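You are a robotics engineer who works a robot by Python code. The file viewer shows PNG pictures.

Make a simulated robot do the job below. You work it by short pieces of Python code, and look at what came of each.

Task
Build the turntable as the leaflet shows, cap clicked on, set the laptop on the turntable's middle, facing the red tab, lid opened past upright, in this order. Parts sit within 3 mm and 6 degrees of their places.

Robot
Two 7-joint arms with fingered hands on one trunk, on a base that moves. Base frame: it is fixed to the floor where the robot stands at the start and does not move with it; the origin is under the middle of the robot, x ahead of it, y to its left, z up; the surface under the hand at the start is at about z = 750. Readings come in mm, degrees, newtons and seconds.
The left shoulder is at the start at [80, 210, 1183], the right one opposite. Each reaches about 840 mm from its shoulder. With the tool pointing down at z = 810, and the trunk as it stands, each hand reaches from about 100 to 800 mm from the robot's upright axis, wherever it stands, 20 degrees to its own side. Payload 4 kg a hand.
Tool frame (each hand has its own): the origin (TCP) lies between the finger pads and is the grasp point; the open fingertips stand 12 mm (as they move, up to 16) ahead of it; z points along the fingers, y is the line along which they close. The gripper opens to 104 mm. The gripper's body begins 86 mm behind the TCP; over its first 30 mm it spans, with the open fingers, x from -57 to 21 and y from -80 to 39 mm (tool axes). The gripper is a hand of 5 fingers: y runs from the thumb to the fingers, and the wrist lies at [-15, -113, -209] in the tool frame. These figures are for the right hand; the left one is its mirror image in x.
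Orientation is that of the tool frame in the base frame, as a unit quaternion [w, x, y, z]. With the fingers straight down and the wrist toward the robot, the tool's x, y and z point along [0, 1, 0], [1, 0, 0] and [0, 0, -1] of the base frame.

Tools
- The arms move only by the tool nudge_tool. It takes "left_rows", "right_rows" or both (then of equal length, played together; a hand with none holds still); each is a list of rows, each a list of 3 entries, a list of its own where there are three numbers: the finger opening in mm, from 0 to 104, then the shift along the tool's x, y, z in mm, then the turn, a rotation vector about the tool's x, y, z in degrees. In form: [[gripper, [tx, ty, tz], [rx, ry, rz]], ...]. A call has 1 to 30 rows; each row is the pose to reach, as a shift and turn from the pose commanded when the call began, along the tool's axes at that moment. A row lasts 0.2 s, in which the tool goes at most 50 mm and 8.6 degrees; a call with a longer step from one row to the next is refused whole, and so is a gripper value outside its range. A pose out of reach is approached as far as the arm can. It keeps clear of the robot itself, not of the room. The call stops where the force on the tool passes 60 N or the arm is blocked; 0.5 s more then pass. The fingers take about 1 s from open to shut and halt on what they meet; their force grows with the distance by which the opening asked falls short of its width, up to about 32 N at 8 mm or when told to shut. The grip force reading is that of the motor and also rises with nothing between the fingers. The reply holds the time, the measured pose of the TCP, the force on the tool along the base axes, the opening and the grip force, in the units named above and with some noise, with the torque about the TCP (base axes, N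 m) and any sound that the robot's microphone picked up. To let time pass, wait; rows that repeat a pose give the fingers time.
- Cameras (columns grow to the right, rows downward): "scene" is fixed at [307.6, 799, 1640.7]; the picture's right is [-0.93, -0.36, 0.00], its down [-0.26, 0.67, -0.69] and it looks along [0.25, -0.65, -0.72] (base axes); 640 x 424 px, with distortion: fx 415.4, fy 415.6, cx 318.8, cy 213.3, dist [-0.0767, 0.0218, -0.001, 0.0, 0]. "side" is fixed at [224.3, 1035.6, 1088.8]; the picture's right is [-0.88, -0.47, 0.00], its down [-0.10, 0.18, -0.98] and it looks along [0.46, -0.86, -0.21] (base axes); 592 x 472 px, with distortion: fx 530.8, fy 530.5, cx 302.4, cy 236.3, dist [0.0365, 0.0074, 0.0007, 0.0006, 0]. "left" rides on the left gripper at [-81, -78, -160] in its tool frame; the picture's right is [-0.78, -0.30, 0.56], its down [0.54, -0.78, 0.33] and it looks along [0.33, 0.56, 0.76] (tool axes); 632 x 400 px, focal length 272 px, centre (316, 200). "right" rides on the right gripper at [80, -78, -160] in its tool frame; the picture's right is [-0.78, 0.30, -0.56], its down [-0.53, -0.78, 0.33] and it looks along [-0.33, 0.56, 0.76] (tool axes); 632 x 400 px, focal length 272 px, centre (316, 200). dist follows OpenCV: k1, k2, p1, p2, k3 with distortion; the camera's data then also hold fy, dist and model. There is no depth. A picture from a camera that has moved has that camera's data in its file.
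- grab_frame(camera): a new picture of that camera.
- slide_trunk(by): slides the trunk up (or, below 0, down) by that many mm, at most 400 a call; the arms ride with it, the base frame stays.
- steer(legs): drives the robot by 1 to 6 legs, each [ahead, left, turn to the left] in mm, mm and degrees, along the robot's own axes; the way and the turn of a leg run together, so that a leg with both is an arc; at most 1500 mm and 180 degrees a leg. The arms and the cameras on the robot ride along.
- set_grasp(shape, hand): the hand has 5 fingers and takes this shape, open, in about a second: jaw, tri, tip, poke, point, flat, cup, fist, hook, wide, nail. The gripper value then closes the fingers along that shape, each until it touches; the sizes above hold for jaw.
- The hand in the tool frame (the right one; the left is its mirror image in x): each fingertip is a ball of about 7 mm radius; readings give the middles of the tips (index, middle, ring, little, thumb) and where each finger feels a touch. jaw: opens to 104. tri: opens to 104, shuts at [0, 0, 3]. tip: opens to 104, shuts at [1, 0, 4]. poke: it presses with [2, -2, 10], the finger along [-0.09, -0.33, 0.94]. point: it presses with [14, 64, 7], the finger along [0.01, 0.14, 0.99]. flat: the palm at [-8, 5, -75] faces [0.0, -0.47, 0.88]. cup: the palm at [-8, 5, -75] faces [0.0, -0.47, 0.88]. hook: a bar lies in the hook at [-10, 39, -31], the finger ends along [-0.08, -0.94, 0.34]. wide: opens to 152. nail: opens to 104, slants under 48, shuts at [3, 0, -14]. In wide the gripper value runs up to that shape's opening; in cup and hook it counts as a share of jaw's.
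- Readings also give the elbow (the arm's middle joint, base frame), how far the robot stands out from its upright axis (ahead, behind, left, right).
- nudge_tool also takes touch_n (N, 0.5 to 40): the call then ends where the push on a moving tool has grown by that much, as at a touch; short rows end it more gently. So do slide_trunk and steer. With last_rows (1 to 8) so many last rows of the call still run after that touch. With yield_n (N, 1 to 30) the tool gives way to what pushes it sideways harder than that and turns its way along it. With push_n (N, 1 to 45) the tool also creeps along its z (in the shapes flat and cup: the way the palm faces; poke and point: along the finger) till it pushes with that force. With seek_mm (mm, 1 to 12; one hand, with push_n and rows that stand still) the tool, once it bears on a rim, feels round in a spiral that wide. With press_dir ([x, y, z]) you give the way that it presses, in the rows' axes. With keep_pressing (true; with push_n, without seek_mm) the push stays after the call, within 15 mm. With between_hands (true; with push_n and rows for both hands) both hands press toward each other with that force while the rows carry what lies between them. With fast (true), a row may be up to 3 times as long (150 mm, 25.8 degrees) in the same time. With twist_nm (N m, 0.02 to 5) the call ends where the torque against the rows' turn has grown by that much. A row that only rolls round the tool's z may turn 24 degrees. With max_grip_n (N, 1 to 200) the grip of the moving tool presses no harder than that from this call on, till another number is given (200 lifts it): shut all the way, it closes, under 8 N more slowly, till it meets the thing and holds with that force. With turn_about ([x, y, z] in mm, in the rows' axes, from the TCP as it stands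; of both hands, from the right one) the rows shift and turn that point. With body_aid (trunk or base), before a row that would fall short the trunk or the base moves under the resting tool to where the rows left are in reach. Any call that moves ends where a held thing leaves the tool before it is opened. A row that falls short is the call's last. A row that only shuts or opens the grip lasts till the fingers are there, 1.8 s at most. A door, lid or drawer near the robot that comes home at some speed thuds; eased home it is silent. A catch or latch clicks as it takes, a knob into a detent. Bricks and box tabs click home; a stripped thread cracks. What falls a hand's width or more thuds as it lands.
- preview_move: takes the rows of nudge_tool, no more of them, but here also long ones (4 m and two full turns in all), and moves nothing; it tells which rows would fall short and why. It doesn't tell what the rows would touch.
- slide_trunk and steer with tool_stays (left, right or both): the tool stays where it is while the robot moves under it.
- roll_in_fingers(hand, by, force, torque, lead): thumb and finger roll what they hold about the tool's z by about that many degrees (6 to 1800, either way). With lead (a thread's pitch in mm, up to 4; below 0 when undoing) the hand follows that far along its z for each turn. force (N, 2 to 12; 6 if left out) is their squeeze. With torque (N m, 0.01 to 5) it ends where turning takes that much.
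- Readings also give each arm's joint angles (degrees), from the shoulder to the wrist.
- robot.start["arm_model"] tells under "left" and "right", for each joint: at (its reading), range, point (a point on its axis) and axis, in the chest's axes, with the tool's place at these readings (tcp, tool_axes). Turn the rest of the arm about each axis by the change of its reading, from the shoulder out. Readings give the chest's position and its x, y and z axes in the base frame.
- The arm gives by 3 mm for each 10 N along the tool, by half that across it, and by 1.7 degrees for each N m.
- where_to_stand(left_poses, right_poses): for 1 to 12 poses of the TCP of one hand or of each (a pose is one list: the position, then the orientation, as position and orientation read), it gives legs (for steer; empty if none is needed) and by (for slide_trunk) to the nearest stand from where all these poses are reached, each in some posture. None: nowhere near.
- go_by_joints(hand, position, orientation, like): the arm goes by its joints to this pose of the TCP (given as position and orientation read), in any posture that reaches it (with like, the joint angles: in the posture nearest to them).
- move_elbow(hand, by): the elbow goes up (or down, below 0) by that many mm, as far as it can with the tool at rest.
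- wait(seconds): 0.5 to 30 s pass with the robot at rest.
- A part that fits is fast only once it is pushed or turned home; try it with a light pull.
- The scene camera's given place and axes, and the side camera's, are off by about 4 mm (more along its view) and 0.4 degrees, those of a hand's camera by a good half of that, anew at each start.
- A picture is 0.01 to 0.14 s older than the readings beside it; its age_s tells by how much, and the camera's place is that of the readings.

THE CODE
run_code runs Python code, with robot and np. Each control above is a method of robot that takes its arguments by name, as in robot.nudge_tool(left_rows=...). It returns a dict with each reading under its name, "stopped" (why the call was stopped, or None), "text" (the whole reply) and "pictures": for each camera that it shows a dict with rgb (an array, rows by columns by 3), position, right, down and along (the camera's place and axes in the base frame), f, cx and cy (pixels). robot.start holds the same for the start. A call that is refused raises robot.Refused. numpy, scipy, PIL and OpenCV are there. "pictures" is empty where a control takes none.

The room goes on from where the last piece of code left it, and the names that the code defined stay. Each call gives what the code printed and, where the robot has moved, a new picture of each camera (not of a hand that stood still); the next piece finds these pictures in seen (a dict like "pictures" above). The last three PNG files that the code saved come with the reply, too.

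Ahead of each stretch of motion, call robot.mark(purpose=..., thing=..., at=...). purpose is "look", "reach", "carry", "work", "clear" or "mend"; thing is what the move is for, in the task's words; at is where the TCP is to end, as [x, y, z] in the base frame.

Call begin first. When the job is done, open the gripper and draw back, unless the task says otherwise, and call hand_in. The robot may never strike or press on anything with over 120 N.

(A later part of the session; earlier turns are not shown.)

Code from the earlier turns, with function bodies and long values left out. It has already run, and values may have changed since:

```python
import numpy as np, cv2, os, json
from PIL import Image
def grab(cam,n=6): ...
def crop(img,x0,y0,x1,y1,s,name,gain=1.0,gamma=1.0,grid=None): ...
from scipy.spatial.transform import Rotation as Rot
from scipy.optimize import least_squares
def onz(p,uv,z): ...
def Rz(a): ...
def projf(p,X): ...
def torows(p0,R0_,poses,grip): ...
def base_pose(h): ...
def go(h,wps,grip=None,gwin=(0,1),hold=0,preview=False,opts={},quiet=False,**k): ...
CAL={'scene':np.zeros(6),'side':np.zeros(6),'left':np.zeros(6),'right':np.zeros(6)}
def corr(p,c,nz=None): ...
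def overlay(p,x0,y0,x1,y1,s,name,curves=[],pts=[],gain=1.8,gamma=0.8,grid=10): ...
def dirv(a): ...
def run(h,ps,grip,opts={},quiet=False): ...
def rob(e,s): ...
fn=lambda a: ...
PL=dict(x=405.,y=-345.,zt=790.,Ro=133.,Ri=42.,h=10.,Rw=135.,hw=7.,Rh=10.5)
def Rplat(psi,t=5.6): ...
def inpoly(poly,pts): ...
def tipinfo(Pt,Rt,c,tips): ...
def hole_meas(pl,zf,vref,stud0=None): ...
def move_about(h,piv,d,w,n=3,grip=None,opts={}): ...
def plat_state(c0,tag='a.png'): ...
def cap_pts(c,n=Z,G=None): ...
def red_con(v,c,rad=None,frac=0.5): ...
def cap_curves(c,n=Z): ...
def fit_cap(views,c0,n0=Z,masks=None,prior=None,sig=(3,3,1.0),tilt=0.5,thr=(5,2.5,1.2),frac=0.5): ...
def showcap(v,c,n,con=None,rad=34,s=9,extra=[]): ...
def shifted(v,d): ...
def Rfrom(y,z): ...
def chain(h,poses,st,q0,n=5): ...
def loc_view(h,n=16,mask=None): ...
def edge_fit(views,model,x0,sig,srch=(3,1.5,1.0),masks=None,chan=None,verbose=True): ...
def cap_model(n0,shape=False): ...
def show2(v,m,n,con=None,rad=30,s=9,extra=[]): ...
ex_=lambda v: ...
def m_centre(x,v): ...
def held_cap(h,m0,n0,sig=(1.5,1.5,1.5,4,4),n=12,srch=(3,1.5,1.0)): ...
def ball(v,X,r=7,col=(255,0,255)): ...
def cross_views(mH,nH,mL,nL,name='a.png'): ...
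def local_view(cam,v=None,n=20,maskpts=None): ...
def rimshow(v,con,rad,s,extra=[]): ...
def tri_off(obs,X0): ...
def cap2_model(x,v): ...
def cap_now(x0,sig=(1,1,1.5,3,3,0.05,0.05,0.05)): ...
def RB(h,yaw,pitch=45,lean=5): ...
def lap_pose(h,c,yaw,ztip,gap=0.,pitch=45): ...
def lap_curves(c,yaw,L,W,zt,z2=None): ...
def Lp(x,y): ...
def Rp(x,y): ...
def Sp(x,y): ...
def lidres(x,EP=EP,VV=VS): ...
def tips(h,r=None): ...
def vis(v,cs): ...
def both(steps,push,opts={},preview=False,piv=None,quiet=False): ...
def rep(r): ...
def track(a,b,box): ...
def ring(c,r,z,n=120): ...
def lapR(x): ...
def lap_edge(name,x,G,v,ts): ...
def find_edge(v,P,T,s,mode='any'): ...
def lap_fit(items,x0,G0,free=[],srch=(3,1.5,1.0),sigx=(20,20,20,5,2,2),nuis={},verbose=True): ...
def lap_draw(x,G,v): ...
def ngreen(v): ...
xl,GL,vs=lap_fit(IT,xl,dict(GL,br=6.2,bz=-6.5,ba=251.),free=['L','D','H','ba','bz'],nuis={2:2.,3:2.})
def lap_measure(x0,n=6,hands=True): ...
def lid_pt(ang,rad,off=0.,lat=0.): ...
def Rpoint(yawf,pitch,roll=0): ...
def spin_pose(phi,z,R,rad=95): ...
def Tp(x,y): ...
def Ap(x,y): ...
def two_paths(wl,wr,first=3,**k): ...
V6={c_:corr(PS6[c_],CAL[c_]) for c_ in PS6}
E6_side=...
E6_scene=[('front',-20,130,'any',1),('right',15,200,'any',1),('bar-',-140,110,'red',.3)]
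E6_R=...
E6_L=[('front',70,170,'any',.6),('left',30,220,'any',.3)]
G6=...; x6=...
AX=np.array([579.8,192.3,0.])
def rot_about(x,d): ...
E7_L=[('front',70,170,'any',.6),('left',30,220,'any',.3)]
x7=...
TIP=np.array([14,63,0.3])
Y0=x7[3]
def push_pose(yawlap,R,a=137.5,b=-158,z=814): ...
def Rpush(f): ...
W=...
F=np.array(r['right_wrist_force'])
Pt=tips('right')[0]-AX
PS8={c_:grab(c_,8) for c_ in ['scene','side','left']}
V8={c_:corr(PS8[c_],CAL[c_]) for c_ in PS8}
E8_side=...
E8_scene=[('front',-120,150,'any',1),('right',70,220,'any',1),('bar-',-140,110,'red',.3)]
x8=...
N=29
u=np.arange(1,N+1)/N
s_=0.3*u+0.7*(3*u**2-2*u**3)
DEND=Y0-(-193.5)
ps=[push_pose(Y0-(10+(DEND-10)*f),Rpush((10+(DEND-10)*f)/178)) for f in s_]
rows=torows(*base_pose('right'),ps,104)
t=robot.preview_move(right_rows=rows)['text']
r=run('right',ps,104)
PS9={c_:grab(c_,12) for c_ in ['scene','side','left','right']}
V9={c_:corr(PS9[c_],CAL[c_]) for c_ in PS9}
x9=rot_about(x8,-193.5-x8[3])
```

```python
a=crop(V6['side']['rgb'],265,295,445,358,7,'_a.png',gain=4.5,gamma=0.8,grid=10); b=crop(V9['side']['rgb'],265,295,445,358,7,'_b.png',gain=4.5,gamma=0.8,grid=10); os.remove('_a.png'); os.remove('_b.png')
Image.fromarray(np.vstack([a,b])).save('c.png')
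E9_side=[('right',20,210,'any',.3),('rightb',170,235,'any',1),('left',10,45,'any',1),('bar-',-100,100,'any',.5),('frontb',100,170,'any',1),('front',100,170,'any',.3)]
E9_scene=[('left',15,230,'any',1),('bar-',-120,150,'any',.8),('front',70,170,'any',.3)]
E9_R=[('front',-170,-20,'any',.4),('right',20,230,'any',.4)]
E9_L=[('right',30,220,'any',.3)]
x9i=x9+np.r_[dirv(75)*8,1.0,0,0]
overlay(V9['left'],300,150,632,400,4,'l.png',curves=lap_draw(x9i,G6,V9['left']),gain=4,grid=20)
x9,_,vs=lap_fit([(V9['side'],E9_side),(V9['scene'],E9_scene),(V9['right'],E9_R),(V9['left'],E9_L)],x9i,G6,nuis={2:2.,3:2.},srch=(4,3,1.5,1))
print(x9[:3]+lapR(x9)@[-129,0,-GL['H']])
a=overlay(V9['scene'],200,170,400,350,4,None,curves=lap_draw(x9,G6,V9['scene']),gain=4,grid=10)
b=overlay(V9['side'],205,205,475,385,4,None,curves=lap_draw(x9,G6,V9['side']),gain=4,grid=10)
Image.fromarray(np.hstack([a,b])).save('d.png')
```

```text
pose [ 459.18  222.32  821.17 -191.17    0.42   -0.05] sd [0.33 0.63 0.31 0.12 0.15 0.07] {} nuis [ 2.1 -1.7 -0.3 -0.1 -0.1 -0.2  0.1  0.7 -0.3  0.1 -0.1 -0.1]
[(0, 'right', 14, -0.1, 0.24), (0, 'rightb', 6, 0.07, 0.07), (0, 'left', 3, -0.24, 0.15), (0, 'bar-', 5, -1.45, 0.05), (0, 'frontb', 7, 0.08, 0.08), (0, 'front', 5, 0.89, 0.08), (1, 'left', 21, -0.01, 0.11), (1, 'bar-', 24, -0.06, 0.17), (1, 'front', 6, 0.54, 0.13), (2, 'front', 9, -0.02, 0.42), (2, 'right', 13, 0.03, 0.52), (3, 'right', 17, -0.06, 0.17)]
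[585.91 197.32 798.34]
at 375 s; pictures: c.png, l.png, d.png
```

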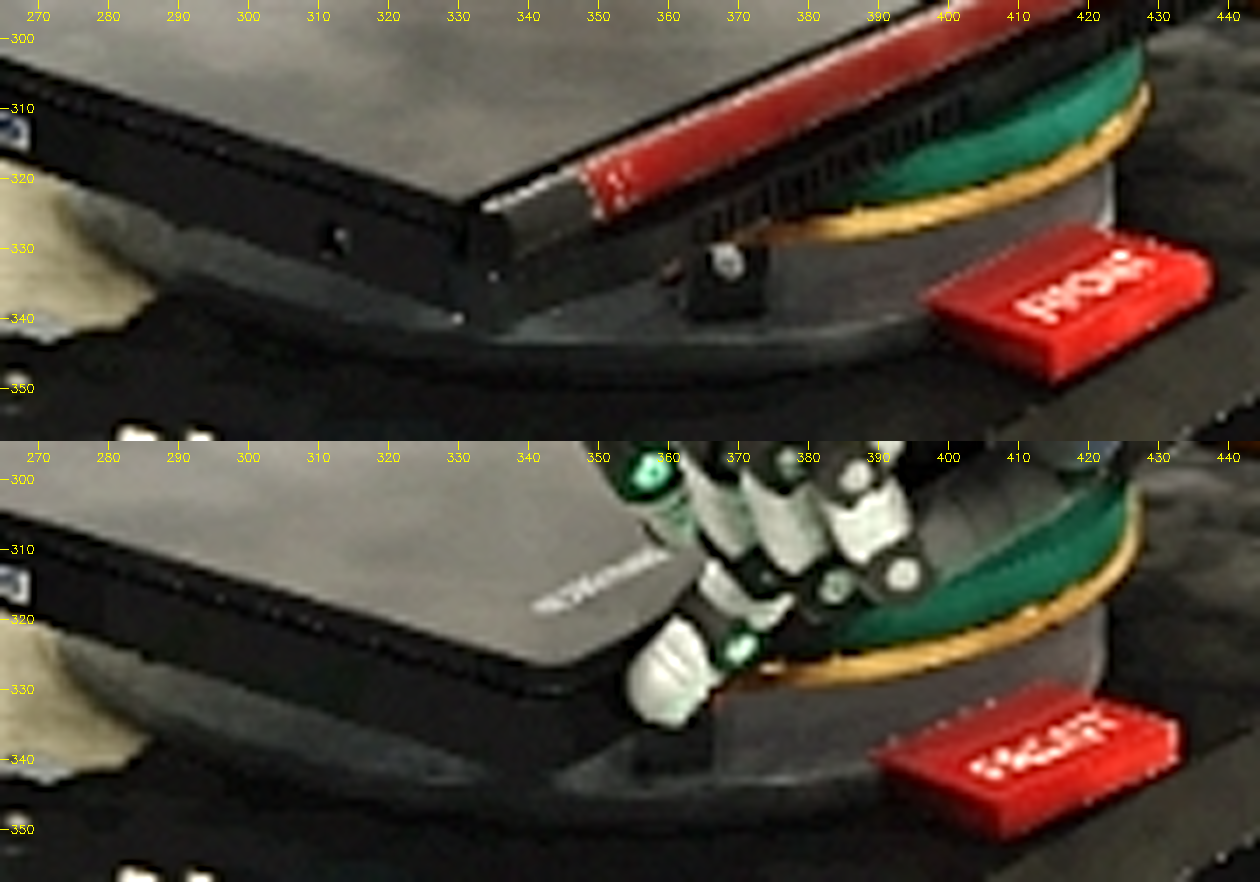

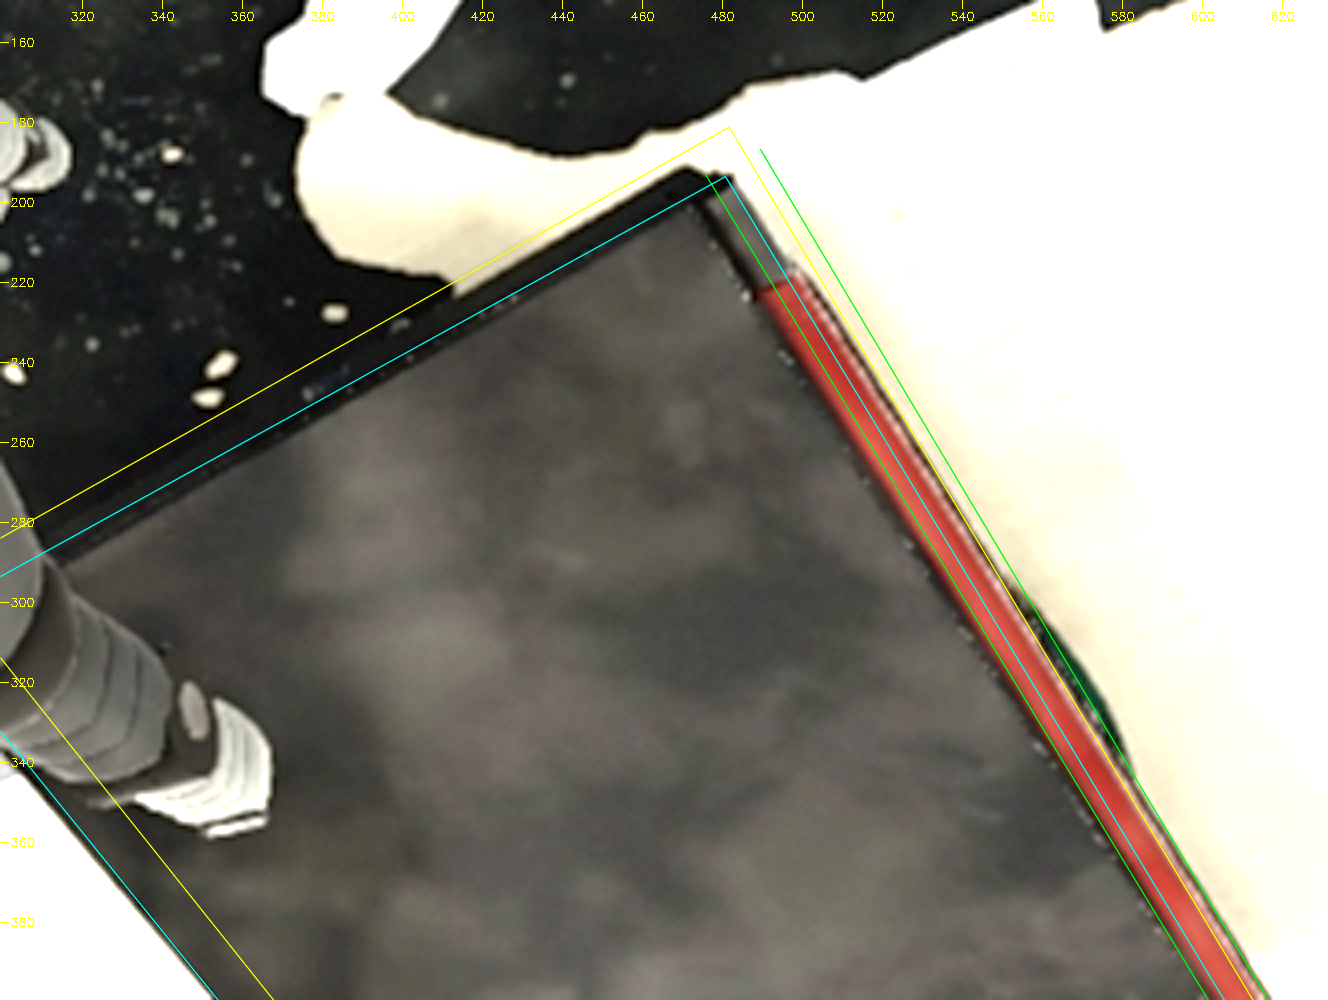

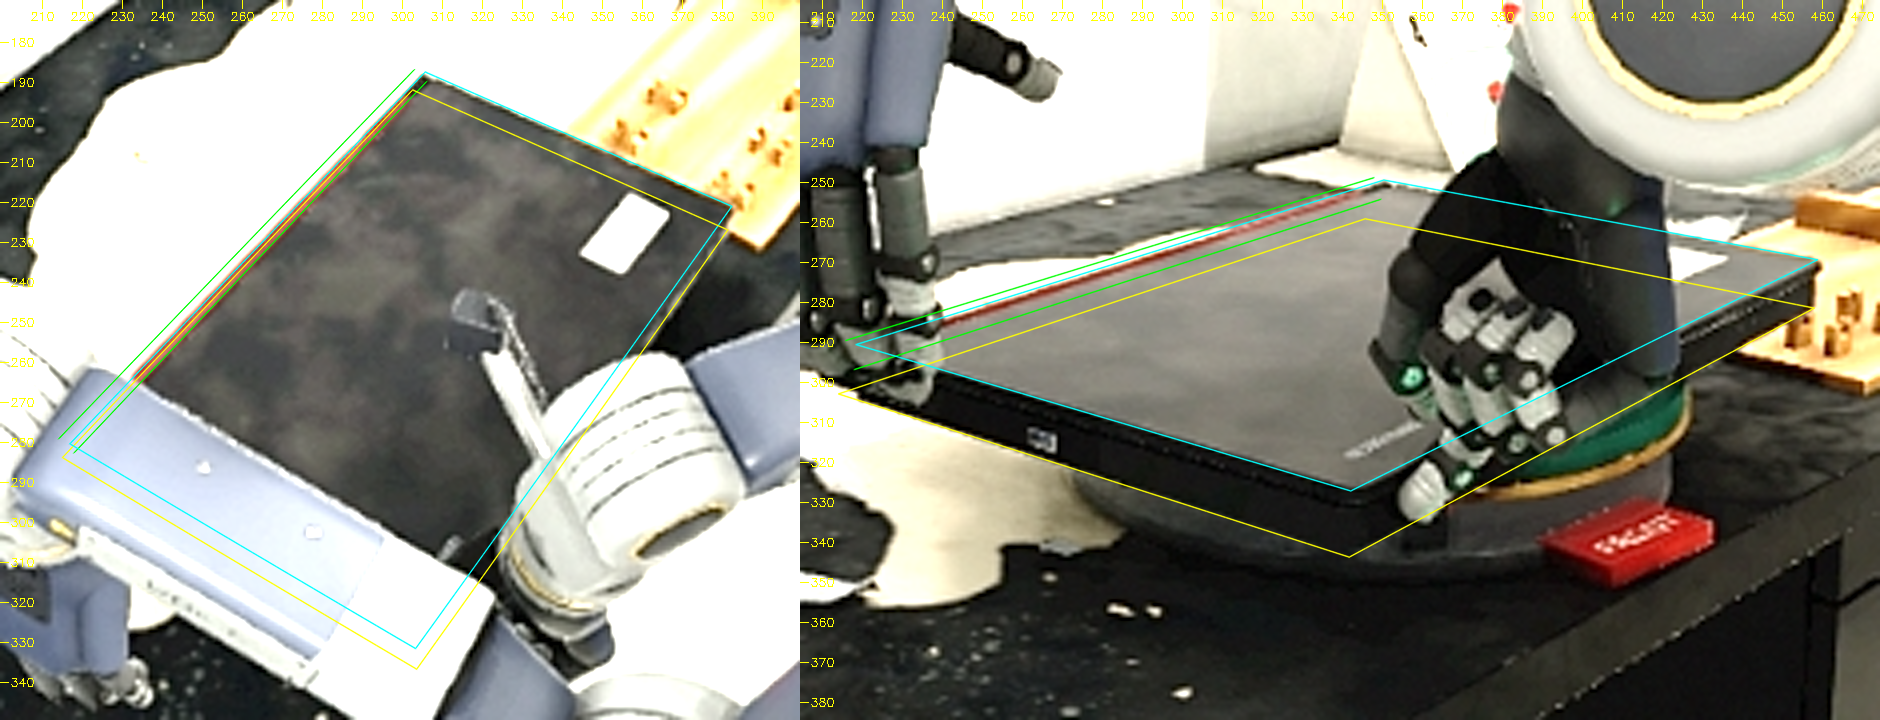

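```python
def arc_pts(c,r,z,a0,a1,n=None):
    t=np.radians(np.linspace(a0,a1,n or max(3,int(abs(a1-a0)/1.5))))
    return np.c_[c[0]+r*np.cos(t),c[1]+r*np.sin(t),np.full(len(t),z)],np.c_[-np.sin(t),np.cos(t),0*t]
print(PL)
cA=np.array([579.8,192.3])
cu=[ring(cA,141.5,796.5-PL.get('h',10)),(ring(cA,139,796.5),(255,0,255)),(ring(cA,141.5,781),(255,255,0)),(ring(cA,138,747.5),(0,255,0))]
a=overlay(V6['side'],265,290,445,358,7,None,curves=cu,gain=4.5); b=overlay(V9['side'],265,290,445,358,7,None,curves=cu,gain=4.5)
Image.fromarray(np.vstack([a,b])).save('c.png')
a=overlay(V6['left'],530,280,610,380,7,None,curves=cu,gain=2); b=overlay(V9['left'],530,280,610,380,7,None,curves=cu,gain=2)
Image.fromarray(np.hstack([a,b])).save('l.png')
print(np.array(V6['left']['position'])-V9['left']['position'],track(V6['left'],V9['left'],(360,115,430,180)),track(V6['left'],V9['left'],(500,140,600,180)))
overlay(V9['right'],300,0,420,100,9,'r.png',curves=cu,gain=5)
```

```text
{'x': np.float64(403.17969393902393), 'y': np.float64(-343.88157917854545), 'zt': np.float64(792.759919306745), 'Ro': np.float64(138.67564638179945), 'Ri': 45.1, 'h': 10.0, 'Rw': np.float64(141.17564638179945), 'hw': 7.5, 'Rh': 9.8}
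[1.2 0.1 0.5] [0.1  0.04] [0.11 0.06]
at 375 s; pictures: c.png, l.png, r.png
```

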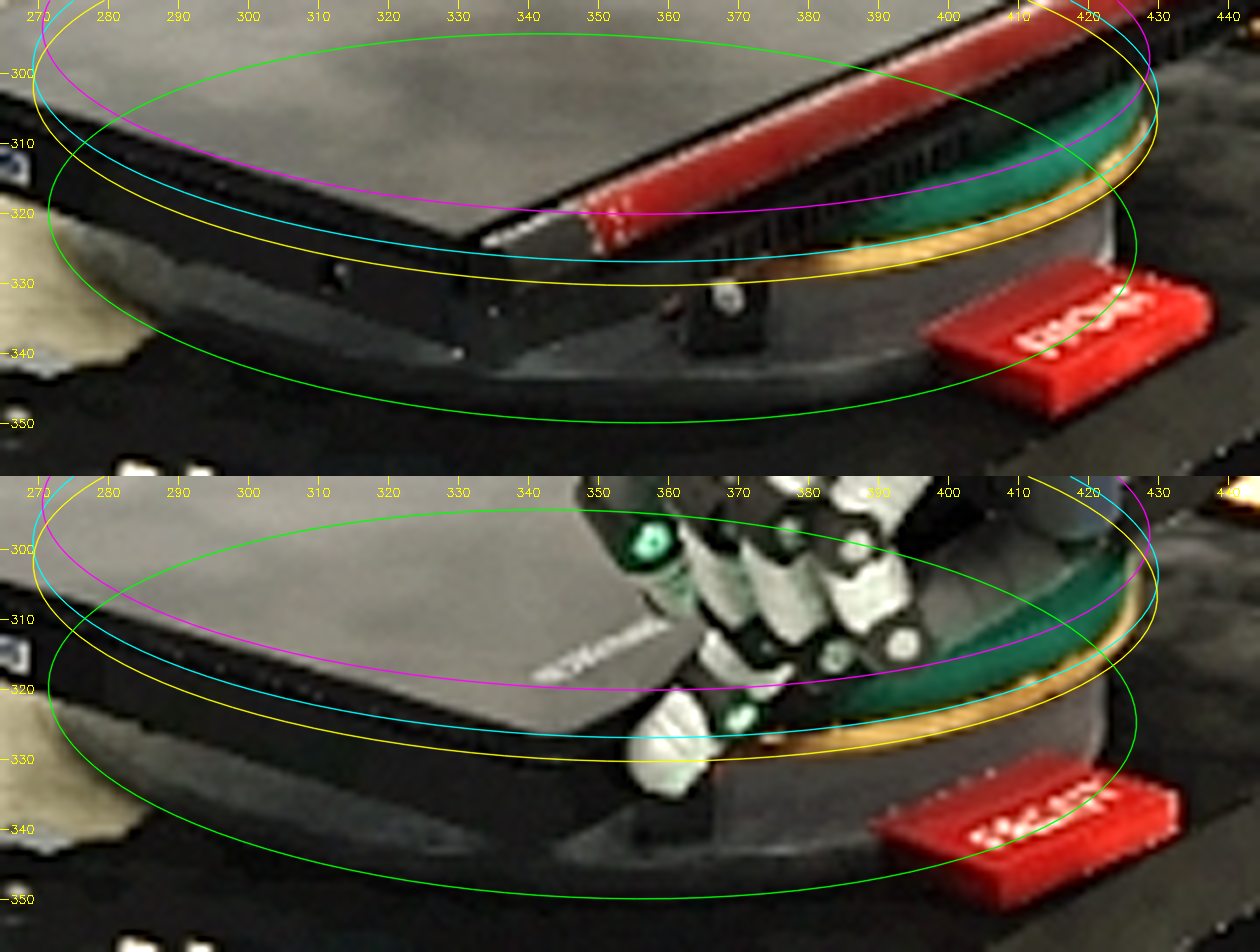

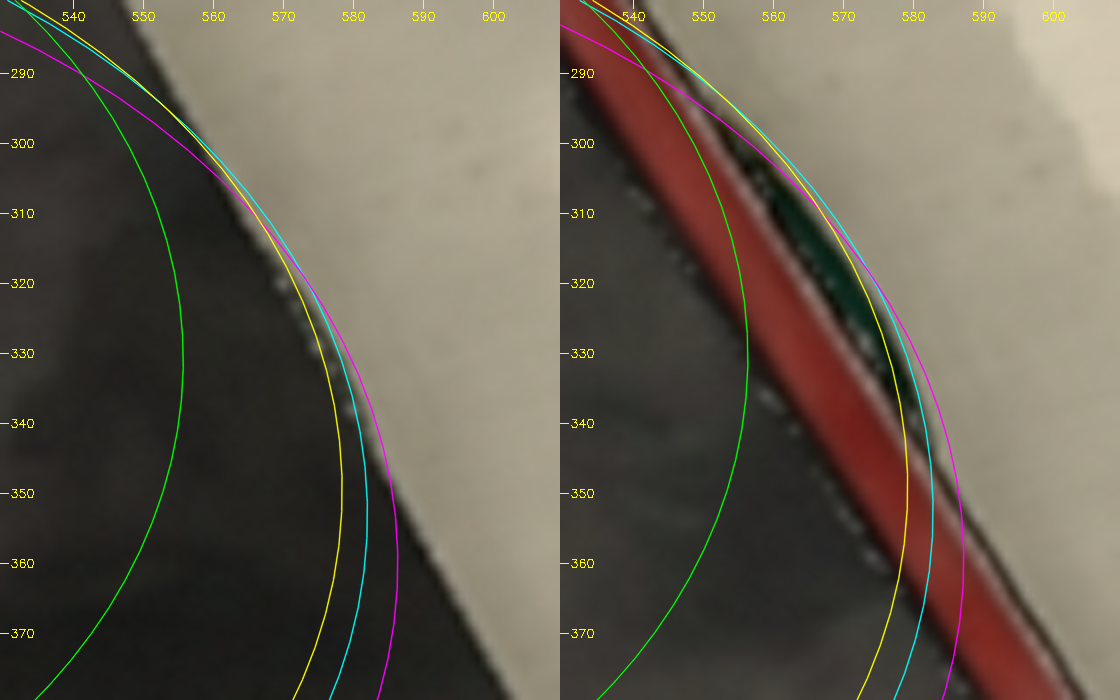

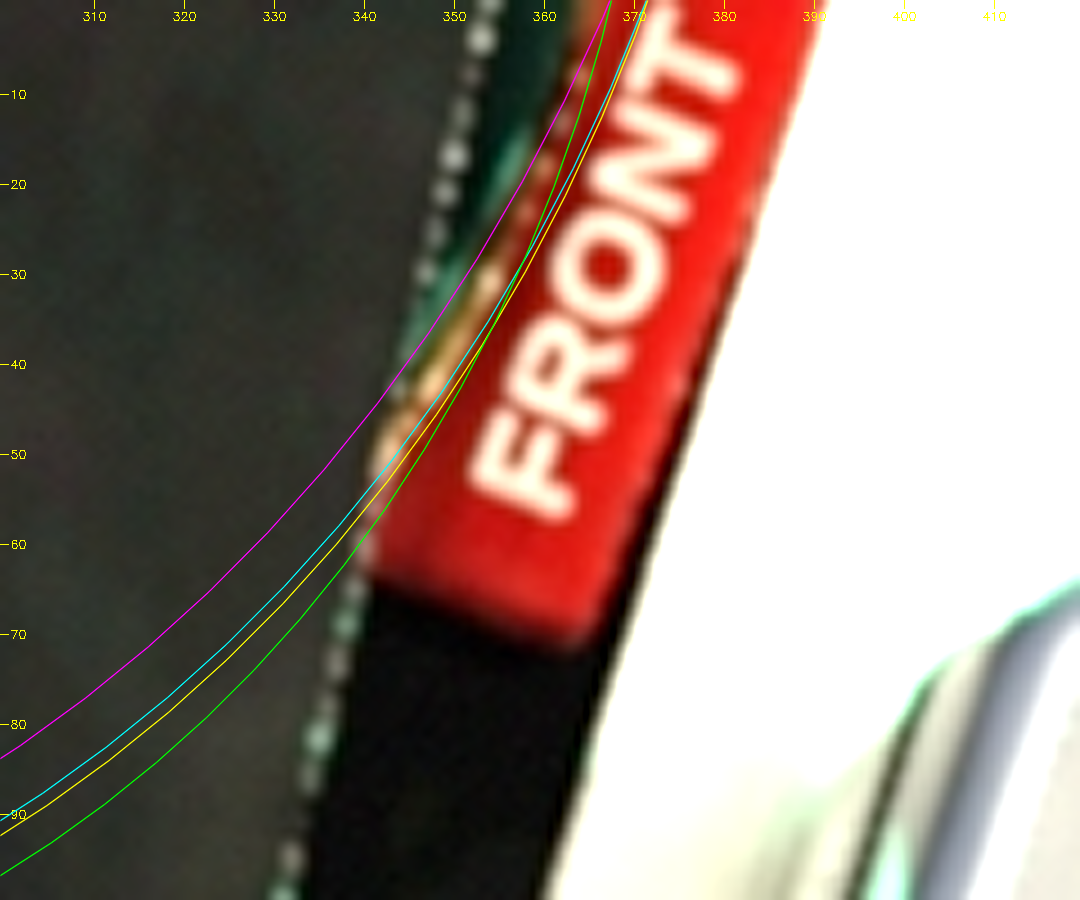

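```python
_lap_edge=lap_edge
def lap_edge(name,x,G,v,ts):
    if name[0]!='s': return _lap_edge(name,x,G,v,ts)
    R=lapR(x); O=np.array(x[:3]); ts=np.array(ts,float); o=np.ones(len(ts))
    Rs=Rz(G['sy']); c=np.array([G['sa'],G['sb'],0.2])
    P,T={'s0':(np.c_[G['sw']*o,ts,0*o],[0,1,0]),'s2':(np.c_[-G['sw']*o,ts,0*o],[0,1,0]),'s1':(np.c_[ts,G['sl']*o,0*o],[1,0,0]),'s3':(np.c_[ts,-G['sl']*o,0*o],[1,0,0])}[name]
    return (P@Rs.T+c)@R.T+O,np.tile(R@Rs@np.array(T,float),(len(ts),1))
E_st=[('s0',-24,24,'any',1),('s2',-24,24,'any',1),('s1',-10,10,'any',1),('s3',-10,10,'any',1)]
G7=dict(G6,sa=-51.5,sb=129.5,sw=16,sl=31.5,sy=-1.)
x6b,G7,vs6=lap_fit([(V6['side'],E6_side+E_st),(V6['scene'],E6_scene+[('s0',-24,0,'any',1),('s2',-24,10,'any',1),('s3',-10,10,'any',1)]),(V6['right'],E6_R+E_st),(V6['left'],E6_L+[('leftb',20,80,'any',.3)]+E_st)],x6,G7,free=['sa','sb','sw','sl','sy','L'],nuis={2:2.,3:2.},srch=(4,2,1))
VL9=dict(V9['left']); VL9.update({k:vs6[3][k] for k in('position','right','down','along')})
E9_side=[('right',20,210,'any',.3),('rightb',170,235,'any',1),('left',10,45,'any',1),('frontb',100,170,'any',1)]
E9_scene=[('left',15,230,'any',1)]+E_st
E9_R=[('front',-170,-20,'any',.4),('right',20,230,'any',.4)]
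E9_L=[('right',130,220,'any',.3),('rightb',185,235,'any',.6)]
x9,_,vs=lap_fit([(V9['side'],E9_side),(V9['scene'],E9_scene),(V9['right'],E9_R),(VL9,E9_L)],x9+np.r_[-3,0,0,0,-0.4,0],G7,nuis={2:2.},srch=(4,3,1.5,1),sigx=(20,20,20,5,0.2,0.2))
print('before',x6b[:3]+lapR(x6b)@[-129,0,-GL['H']],'now',x9[:3]+lapR(x9)@[-129,0,-GL['H']])
a=overlay(VL9,420,170,620,400,4,None,curves=lap_draw(x9,G7,VL9),gain=3,grid=20); b=overlay(vs6[3],420,170,620,400,4,None,curves=lap_draw(x6b,G7,vs6[3]),gain=3,grid=20)
Image.fromarray(np.hstack([b,a])).save('l.png')
overlay(vs[2],0,0,420,240,3,'r.png',curves=lap_draw(x9,G7,vs[2]),gain=4,grid=20)
a=overlay(V9['scene'],200,170,400,350,4,None,curves=lap_draw(x9,G7,V9['scene']),gain=2,grid=10)
b=overlay(V9['side'],205,205,475,385,4,None,curves=lap_draw(x9,G7,V9['side']),gain=3,grid=10)
Image.fromarray(np.hstack([a,b])).save('d.png')
```

```text
pose [704.69 162.   821.83 -13.99  -0.06   0.11] sd [0.2  0.29 0.15 0.1  0.06 0.05] {'sa': (np.float64(-51.8), np.float64(0.2)), 'sb': (np.float64(131.0), np.float64(0.2)), 'sw': (np.float64(16.0), np.float64(0.1)), 'sl': (np.float64(32.0), np.float64(0.1)), 'sy': (np.float64(-1.5), np.float64(0.2)), 'L': (np.float64(382.6), np.float64(0.5))} nuis [-0.2 -0.8 -0.7 -0.3  0.4  0.   0.3 -0.7 -0.2  0.2 -0.1 -0.1]
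[(0, 'front', 17, -0.1, 0.09), (0, 'right', 20, 0.11, 0.13), (0, 'left', 15, 0.06, 0.09), (0, 'leftb', 6, -0.02, 0.08), (0, 'rearb', 8, -0.09, 0.31), (0, 'bar-', 28, -0.14, 0.1), (0, 's0', 4, 0.02, 0.04), (0, 's2', 4, 0.09, 0.01), (0, 's1', 3, 0.09, 0.08), (0, 's3', 3, -0.06, 0.05), (1, 'front', 15, 0.01, 0.04), (1, 'right', 18, 0.01, 0.12), (1, 'bar-', 25, -0.11, 0.12), (1, 's0', 3, 0.05, 0.04), (1, 's2', 3, 0.14, 0.09), (1, 's3', 3, -0.02, 0.05), (2, 'front', 8, -0.05, 0.1), (2, 'front', 8, 0.17, 0.17), (2, 'right', 14, 0.0, 0.16), (2, 'left', 8, -0.23, 0.58), (2, 'bar+', 7, 0.22, 0.27), (2, 's0', 4, 0.05, 0.04), (2, 's2', 4, -0.14, 0.05), (2, 's1', 3, 0.04, 0.11), (2, 's3', 3, -0.07, 0.04), (3, 'front', 10, 0.01, 0.06), (3, 'left', 18, -0.06, 0.28), (3, 'leftb', 6, 0.21, 0.04), (3, 's0', 4, -0.04, 0.05), (3, 's2', 4, 0.06, 0.04), (3, 's1', 3, -0.15, 0.09), (3, 's3', 3, 0.09, 0.04)]
pose [ 456.59  222.83  822.16 -191.47   -0.13   -0.11] sd [0.38 0.38 0.31 0.13 0.11 0.04] {} nuis [ 0.2 -2.5 -0.6 -0.2  0.  -0.1]
[(0, 'right', 18, 0.07, 0.08), (0, 'rightb', 6, 0.02, 0.07), (0, 'left', 3, 0.02, 0.05), (0, 'frontb', 7, -0.71, 0.45), (1, 'left', 21, -0.01, 0.1), (1, 's0', 4, 0.05, 0.04), (1, 's2', 4, 0.1, 0.05), (1, 's1', 3, -0.2, 0.09), (1, 's3', 3, 0.0, 0.05), (2, 'front', 9, 0.03, 0.14), (2, 'right', 17, -0.02, 0.2), (3, 'right', 9, 0.07, 0.11), (3, 'rightb', 5, -0.24, 0.06)]
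before [579.55 193.22 797.92] now [582.98 197.24 798.09]
at 375 s; pictures: l.png, r.png, d.png
```

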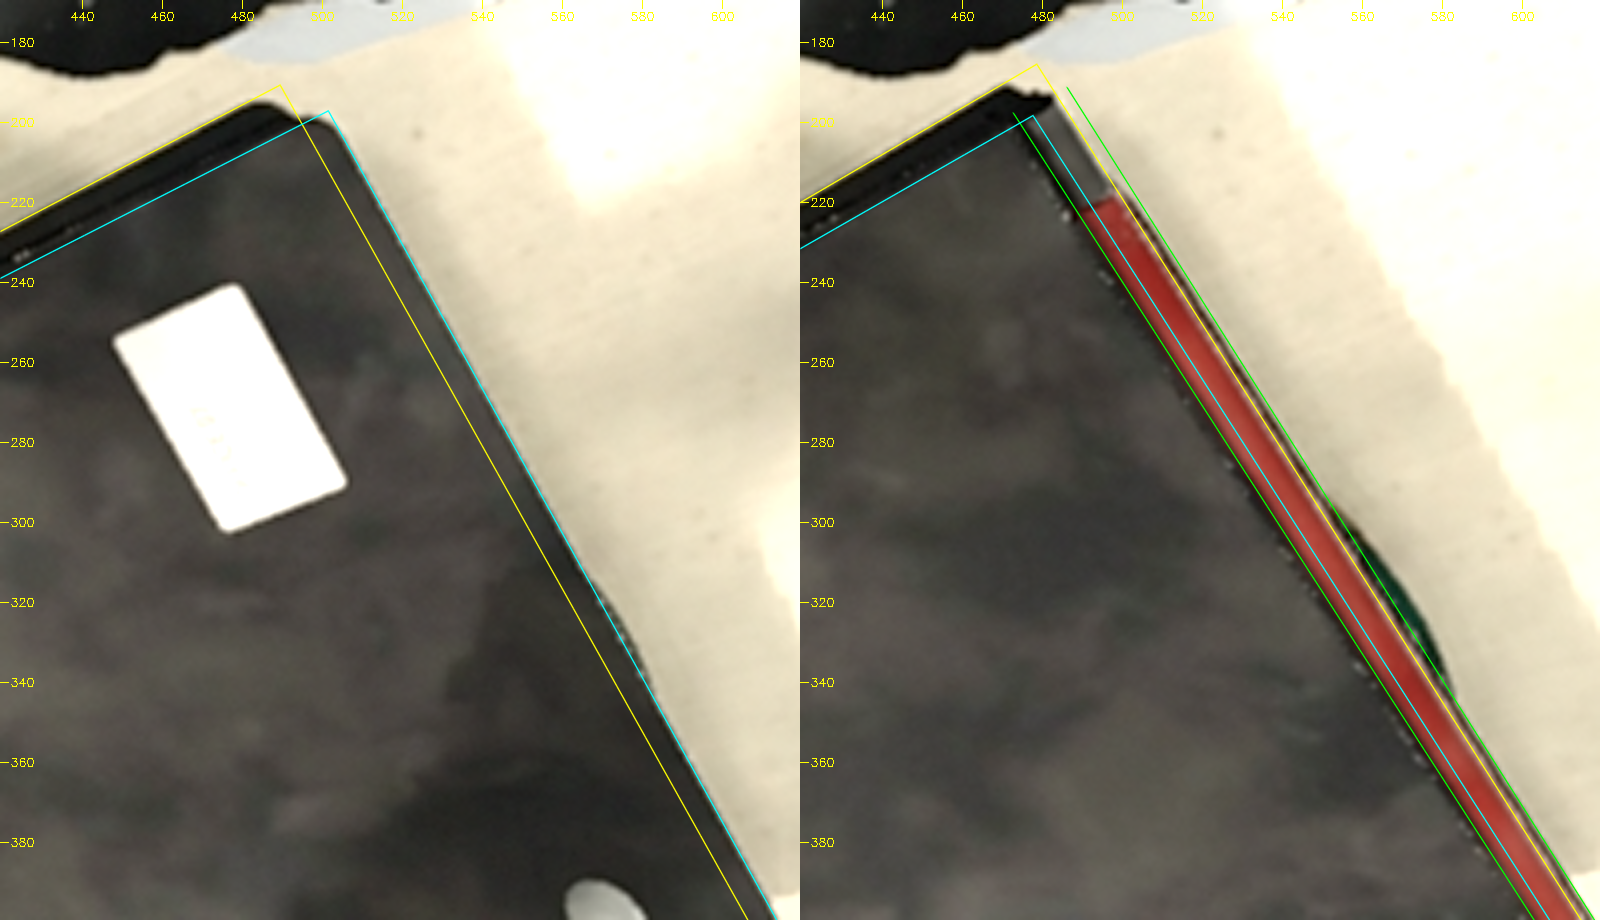

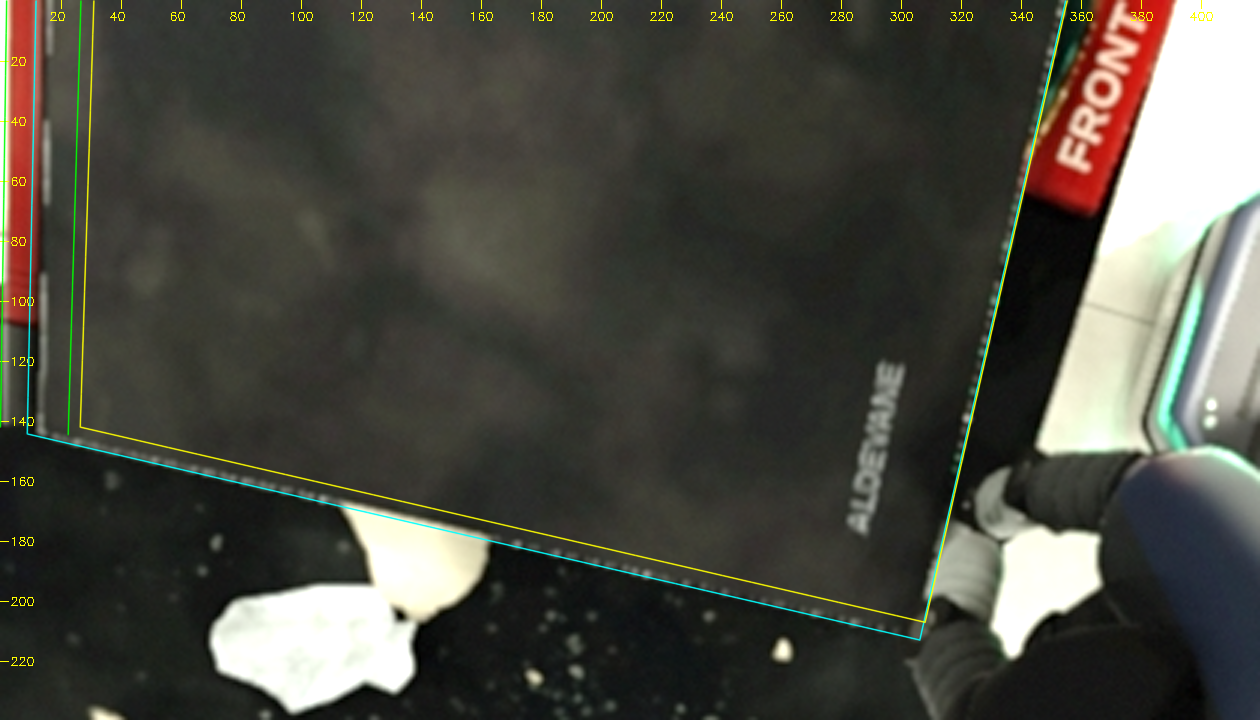

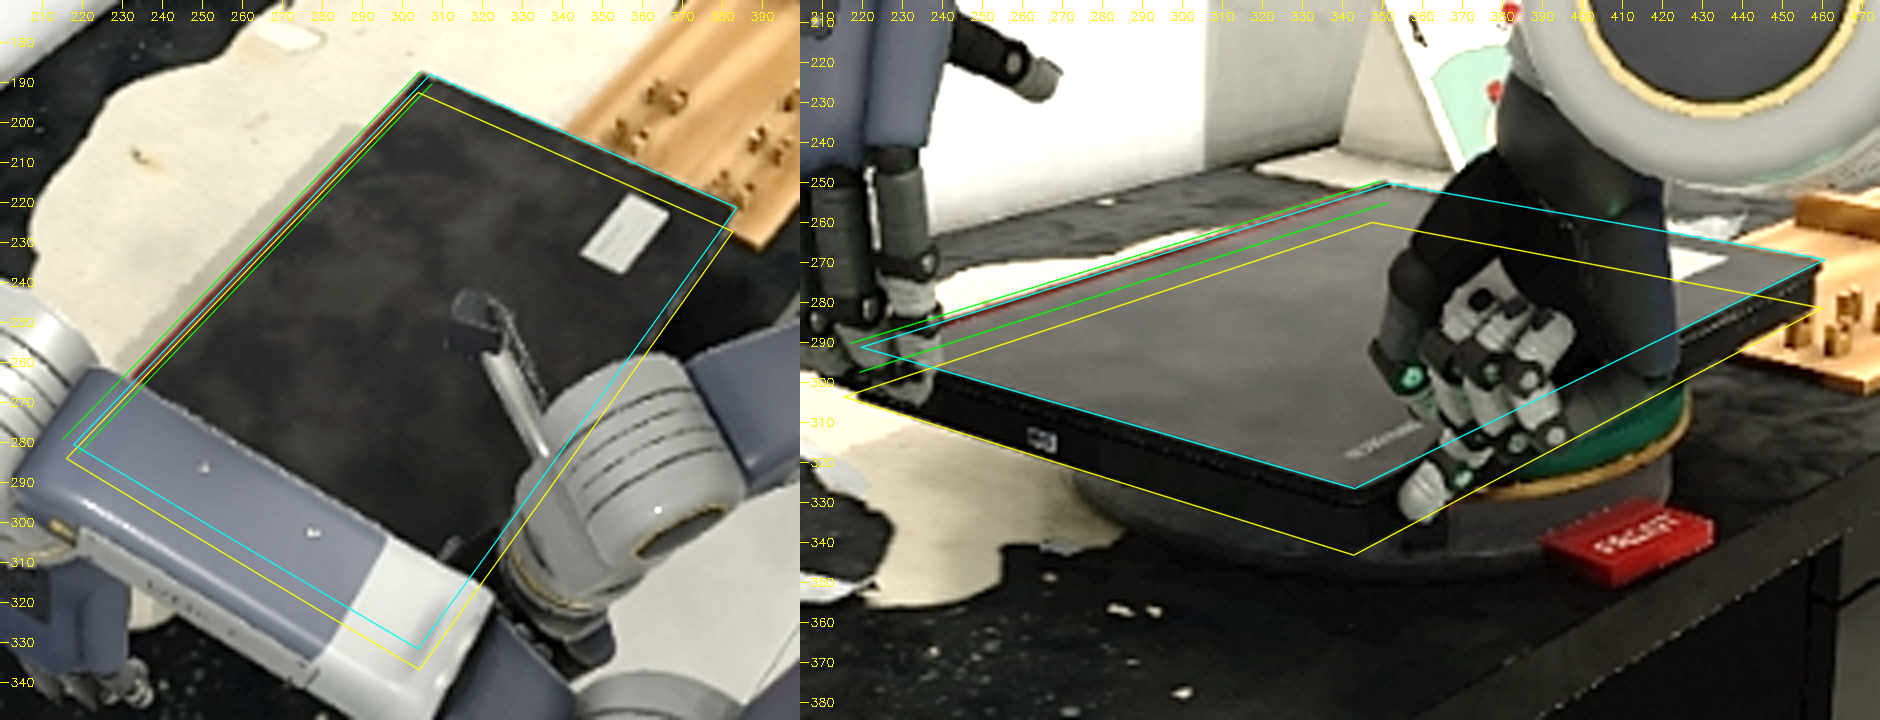

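```python
def ring_shift(va,vb,specs,c0,extra=None):
    """offsets of the same ring edges in two pictures -> rows for a shift (dx,dy,dz)"""
    A=[];B=[]
    for r_,z_,a0,a1,mode,s in specs:
        P,T=arc_pts(c0,r_,z_,a0,a1)
        oa,qa,nn=find_edge(va,P,T,s,mode); 
        Pb=P+np.array([2.2,2.0,0]); ob,qb,nb=find_edge(vb,Pb,T,s,mode)
        ok=oa&ob; d=((qb-qa)*nn).sum(1)
        J=np.array([((projf(va,P+e)-projf(va,P))*nn).sum(1) for e in np.eye(3)]).T
        print(r_,z_,a0,a1,int(ok.sum()),'off',((qa-projf(va,P))*nn).sum(1)[ok].round(1)[::4],'d',d[ok].round(2)[::4])
        A.append(J[ok]);B.append(d[ok])
    return np.vstack(A),np.concatenate(B)
A,B=ring_shift(V6['side'],V9['side'],[(140.5,781.8,125,200,'any',1.2),(139,787.5,135,190,'green',1.2),(133,752,185,205,'any',1.5),(134,748,40,62,'any',1.5),(133,755,100,130,'any',1.5)],cA)
for zs in(1e-3,0.3):
    s=least_squares(lambda d:np.r_[rob(A@d-B,0.15)/0.15*0.3,d[2]/zs],np.zeros(3)); print('shift',s.x.round(2),np.sqrt(np.diag(np.linalg.inv(s.jac.T@s.jac))).round(2))
def Cp(x,y,k): return (265+(x+0.5)/7-0.5,290+(y-476*k+0.5)/7-0.5)
for nm,pa,pb,z_ in(('tab near corner top',(1051,379),(1001,873),755.5),('tab near corner bottom',(1054,419),(1003,911),747.5),('tab inner',(920,333),(872,825),755.5),('tab far',(1208,294),(1177,789),755.5),('fork foot L',(690,352),(634,842),755.5),('fork foot R',(766,352),(712,842),755.5)):
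    Xa=onz(V6['side'],np.array([Cp(*pa,0)]),z_)[0]; Xb=onz(V9['side'],np.array([Cp(*pb,1)]),z_)[0]; print(nm,Xa.round(1),Xb.round(1),(Xb-Xa).round(1))
def Rq(x,y): return (300+(x+0.5)/9-0.5,(y+0.5)/9-0.5)
X=onz(vs[2],np.array([Rq(592,630),Rq(815,10),Rq(368,572),Rq(585,645),Rq(563,520),Rq(690,218)]),755.5); print(X.round(1),np.degrees(np.arctan2(*(X[1]-X[0])[1::-1]))-90+360,np.degrees(np.arctan2(*(X[3]-X[2])[1::-1])),np.degrees(np.arctan2(*(X[5]-X[4])[1::-1]))-90+360)
```

```text
140.5 781.8 125 200 43 off [-0.1 -0.7 -0.8 -0.4 -0.5 -0.3 -0.3 -0.1  0.1  0.4  0.5] d [ 0.01 -0.03 -0.14 -0.34 -0.02  0.22  0.39  0.69  0.83  1.18  1.65]
139 787.5 135 190 23 off [-0.7 -0.5 -0.3  0.1  0.4  0.9] d [-0.06  0.11  0.28  0.19  0.74  1.4 ]
133 752 185 205 13 off [-0.2  0.2  0.4  0. ] d [0.63 1.22 1.16 1.14]
134 748 40 62 2 off [0.2] d [-2.46]
133 755 100 130 10 off [-0.5  0.5 -0.1] d [-0.48 -2.    0.05]
shift [1.52 3.28 0.  ] [0.02 0.08 0.  ]
shift [0.61 7.1  1.35] [0.11 0.37 0.15]
tab near corner top [436.4 265.5 755.5] [443.2 280.4 755.5] [ 6.8 14.9  0. ]
tab near corner bottom [434.6 268.3 747.5] [441.9 282.  747.5] [ 7.4 13.7  0. ]
tab inner [470.2 254.2 755.5] [476.8 268.4 755.5] [ 6.6 14.1  0. ]
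tab far [418.4 199.2 755.5] [421.7 214.2 755.5] [ 3.4 15.   0. ]
fork foot L [512.3 289.7 755.5] [520.4 303.  755.5] [ 8.1 13.4  0. ]
fork foot R [497.2 281.5 755.5] [505.  294.7 755.5] [ 7.8 13.3  0. ]
[[444.  281.9 755.5]
 [424.6 221.9 755.5]
 [468.3 276.5 755.5]
 [444.7 283.5 755.5]
 [447.7 271.  755.5]
 [436.1 241.6 755.5]] 162.06213396013584 163.62978204360994 158.51954941886132
at 375 s; pictures: none, as the robot has not moved
```

```python
AX=np.array([581.4,196.2,0.])
P0,R0=base_pose('right'); T0=P0+R0@TIP
def more(d,f): 
    R=Rot.from_rotvec(Rot.from_matrix(Rpoint(60,42,-24)@R0.T).as_rotvec()*f).as_matrix()@R0
    return AX+Rz(-d)@(T0-AX)-R@TIP,R
ps=[more(7.2*f,f) for f in(0.15,0.33,0.52,0.7,0.87,1.0)]
t=robot.preview_move(right_rows=torows(P0,R0,ps,104))['text']; print(t); assert 'every row' in t
robot.mark(purpose='work',thing='laptop on the turntable',at=[float(v) for v in ps[-1][0].round(0)])
r=run('right',ps,104,opts=dict(touch_n=10))
PS10={c_:grab(c_,10) for c_ in ['scene','side','left','right']}; V10={c_:corr(PS10[c_],CAL[c_]) for c_ in PS10}
VL10=dict(V10['left']); VL10.update({k:vs6[3][k] for k in('position','right','down','along')})
x10,_,vs10=lap_fit([(V10['side'],E9_side[:3]),(V10['scene'],E9_scene),(V10['right'],E9_R),(VL10,E9_L)],rot_about(x9,-7.2),G7,nuis={2:2.},srch=(5,3,1.5,1),sigx=(20,20,20,5,0.2,0.2))
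print('now',x10[:3]+lapR(x10)@[-128,0,-GL['H']],x10[3]+360,'tab shift px',track(V9['side'],V10['side'],(392,332,436,353)))
overlay(vs10[2],0,0,420,240,3,'r.png',curves=lap_draw(x10,G7,vs10[2]),gain=4,grid=20)
```

```text
every row is in reach
right fingertips at the last pose, as now bent (base frame): [[507.0, 392.0, 815.0], [466.0, 422.0, 893.0], [451.0, 428.0, 893.0], [438.0, 431.0, 893.0], [500.0, 398.0, 855.0]]
t 376.9 stopped None base [35.4, 291.6, -14.8] chest [37.0, 294.3, 1259.0]
  right {'position': [502.0, 442.2, 852.2], 'orientation': [-0.335, 0.897, -0.17, 0.231], 'wrist_force': [-1.2, -0.9, -0.9], 'wrist_torque': [0.06, 0.02, -0.07], 'gripper_width': 0.0, 'grasp_force': 0.0, 'fingertips': [[13.9, 63.1, 0.6], [-9.8, -6.9, -57.5], [-25.2, -9.8, -62.0], [-36.5, -9.7, -66.7], [18.1, 30.8, -26.5]], 'joint angles': [-57.8, 42.4, -6.8, 52.0, -10.5, -81.8, 166.3], 'elbow': [195.3, 196.0, 1023.9]}
  ["right joints allow a turn about the tool's z of: [130.0, -250.0]"]
  right_touch: [[19.9, 65.4, 0.6], -, -, -, -]
  rows 6 err [-1.8  1.7 -0.5] [ 0.11  0.04 -0.42]
pose [ 460.23  236.81  822.15 -198.05   -0.22   -0.12] sd [0.39 0.36 0.33 0.12 0.13 0.04] {} nuis [ 1.6 -2.5 -0.3 -0.2 -0.1  0. ]
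[(0, 'right', 17, 0.05, 0.14), (0, 'rightb', 5, -0.05, 0.33), (0, 'left', 3, -0.07, 0.05), (1, 'left', 21, 0.01, 0.07), (1, 's0', 4, -0.01, 0.04), (1, 's2', 4, -0.01, 0.04), (1, 's1', 3, -0.09, 0.05), (1, 's3', 3, 0.01, 0.09), (2, 'front', 12, 0.04, 0.29), (2, 'right', 13, -0.02, 0.2), (3, 'right', 9, 0.12, 0.13), (3, 'rightb', 5, -0.18, 0.05)]
now [581.86 197.23 797.88] 161.9533411777409 tab shift px [-0.29 -0.02]
at 377 s; pictures: scene, right, side, r.png
```

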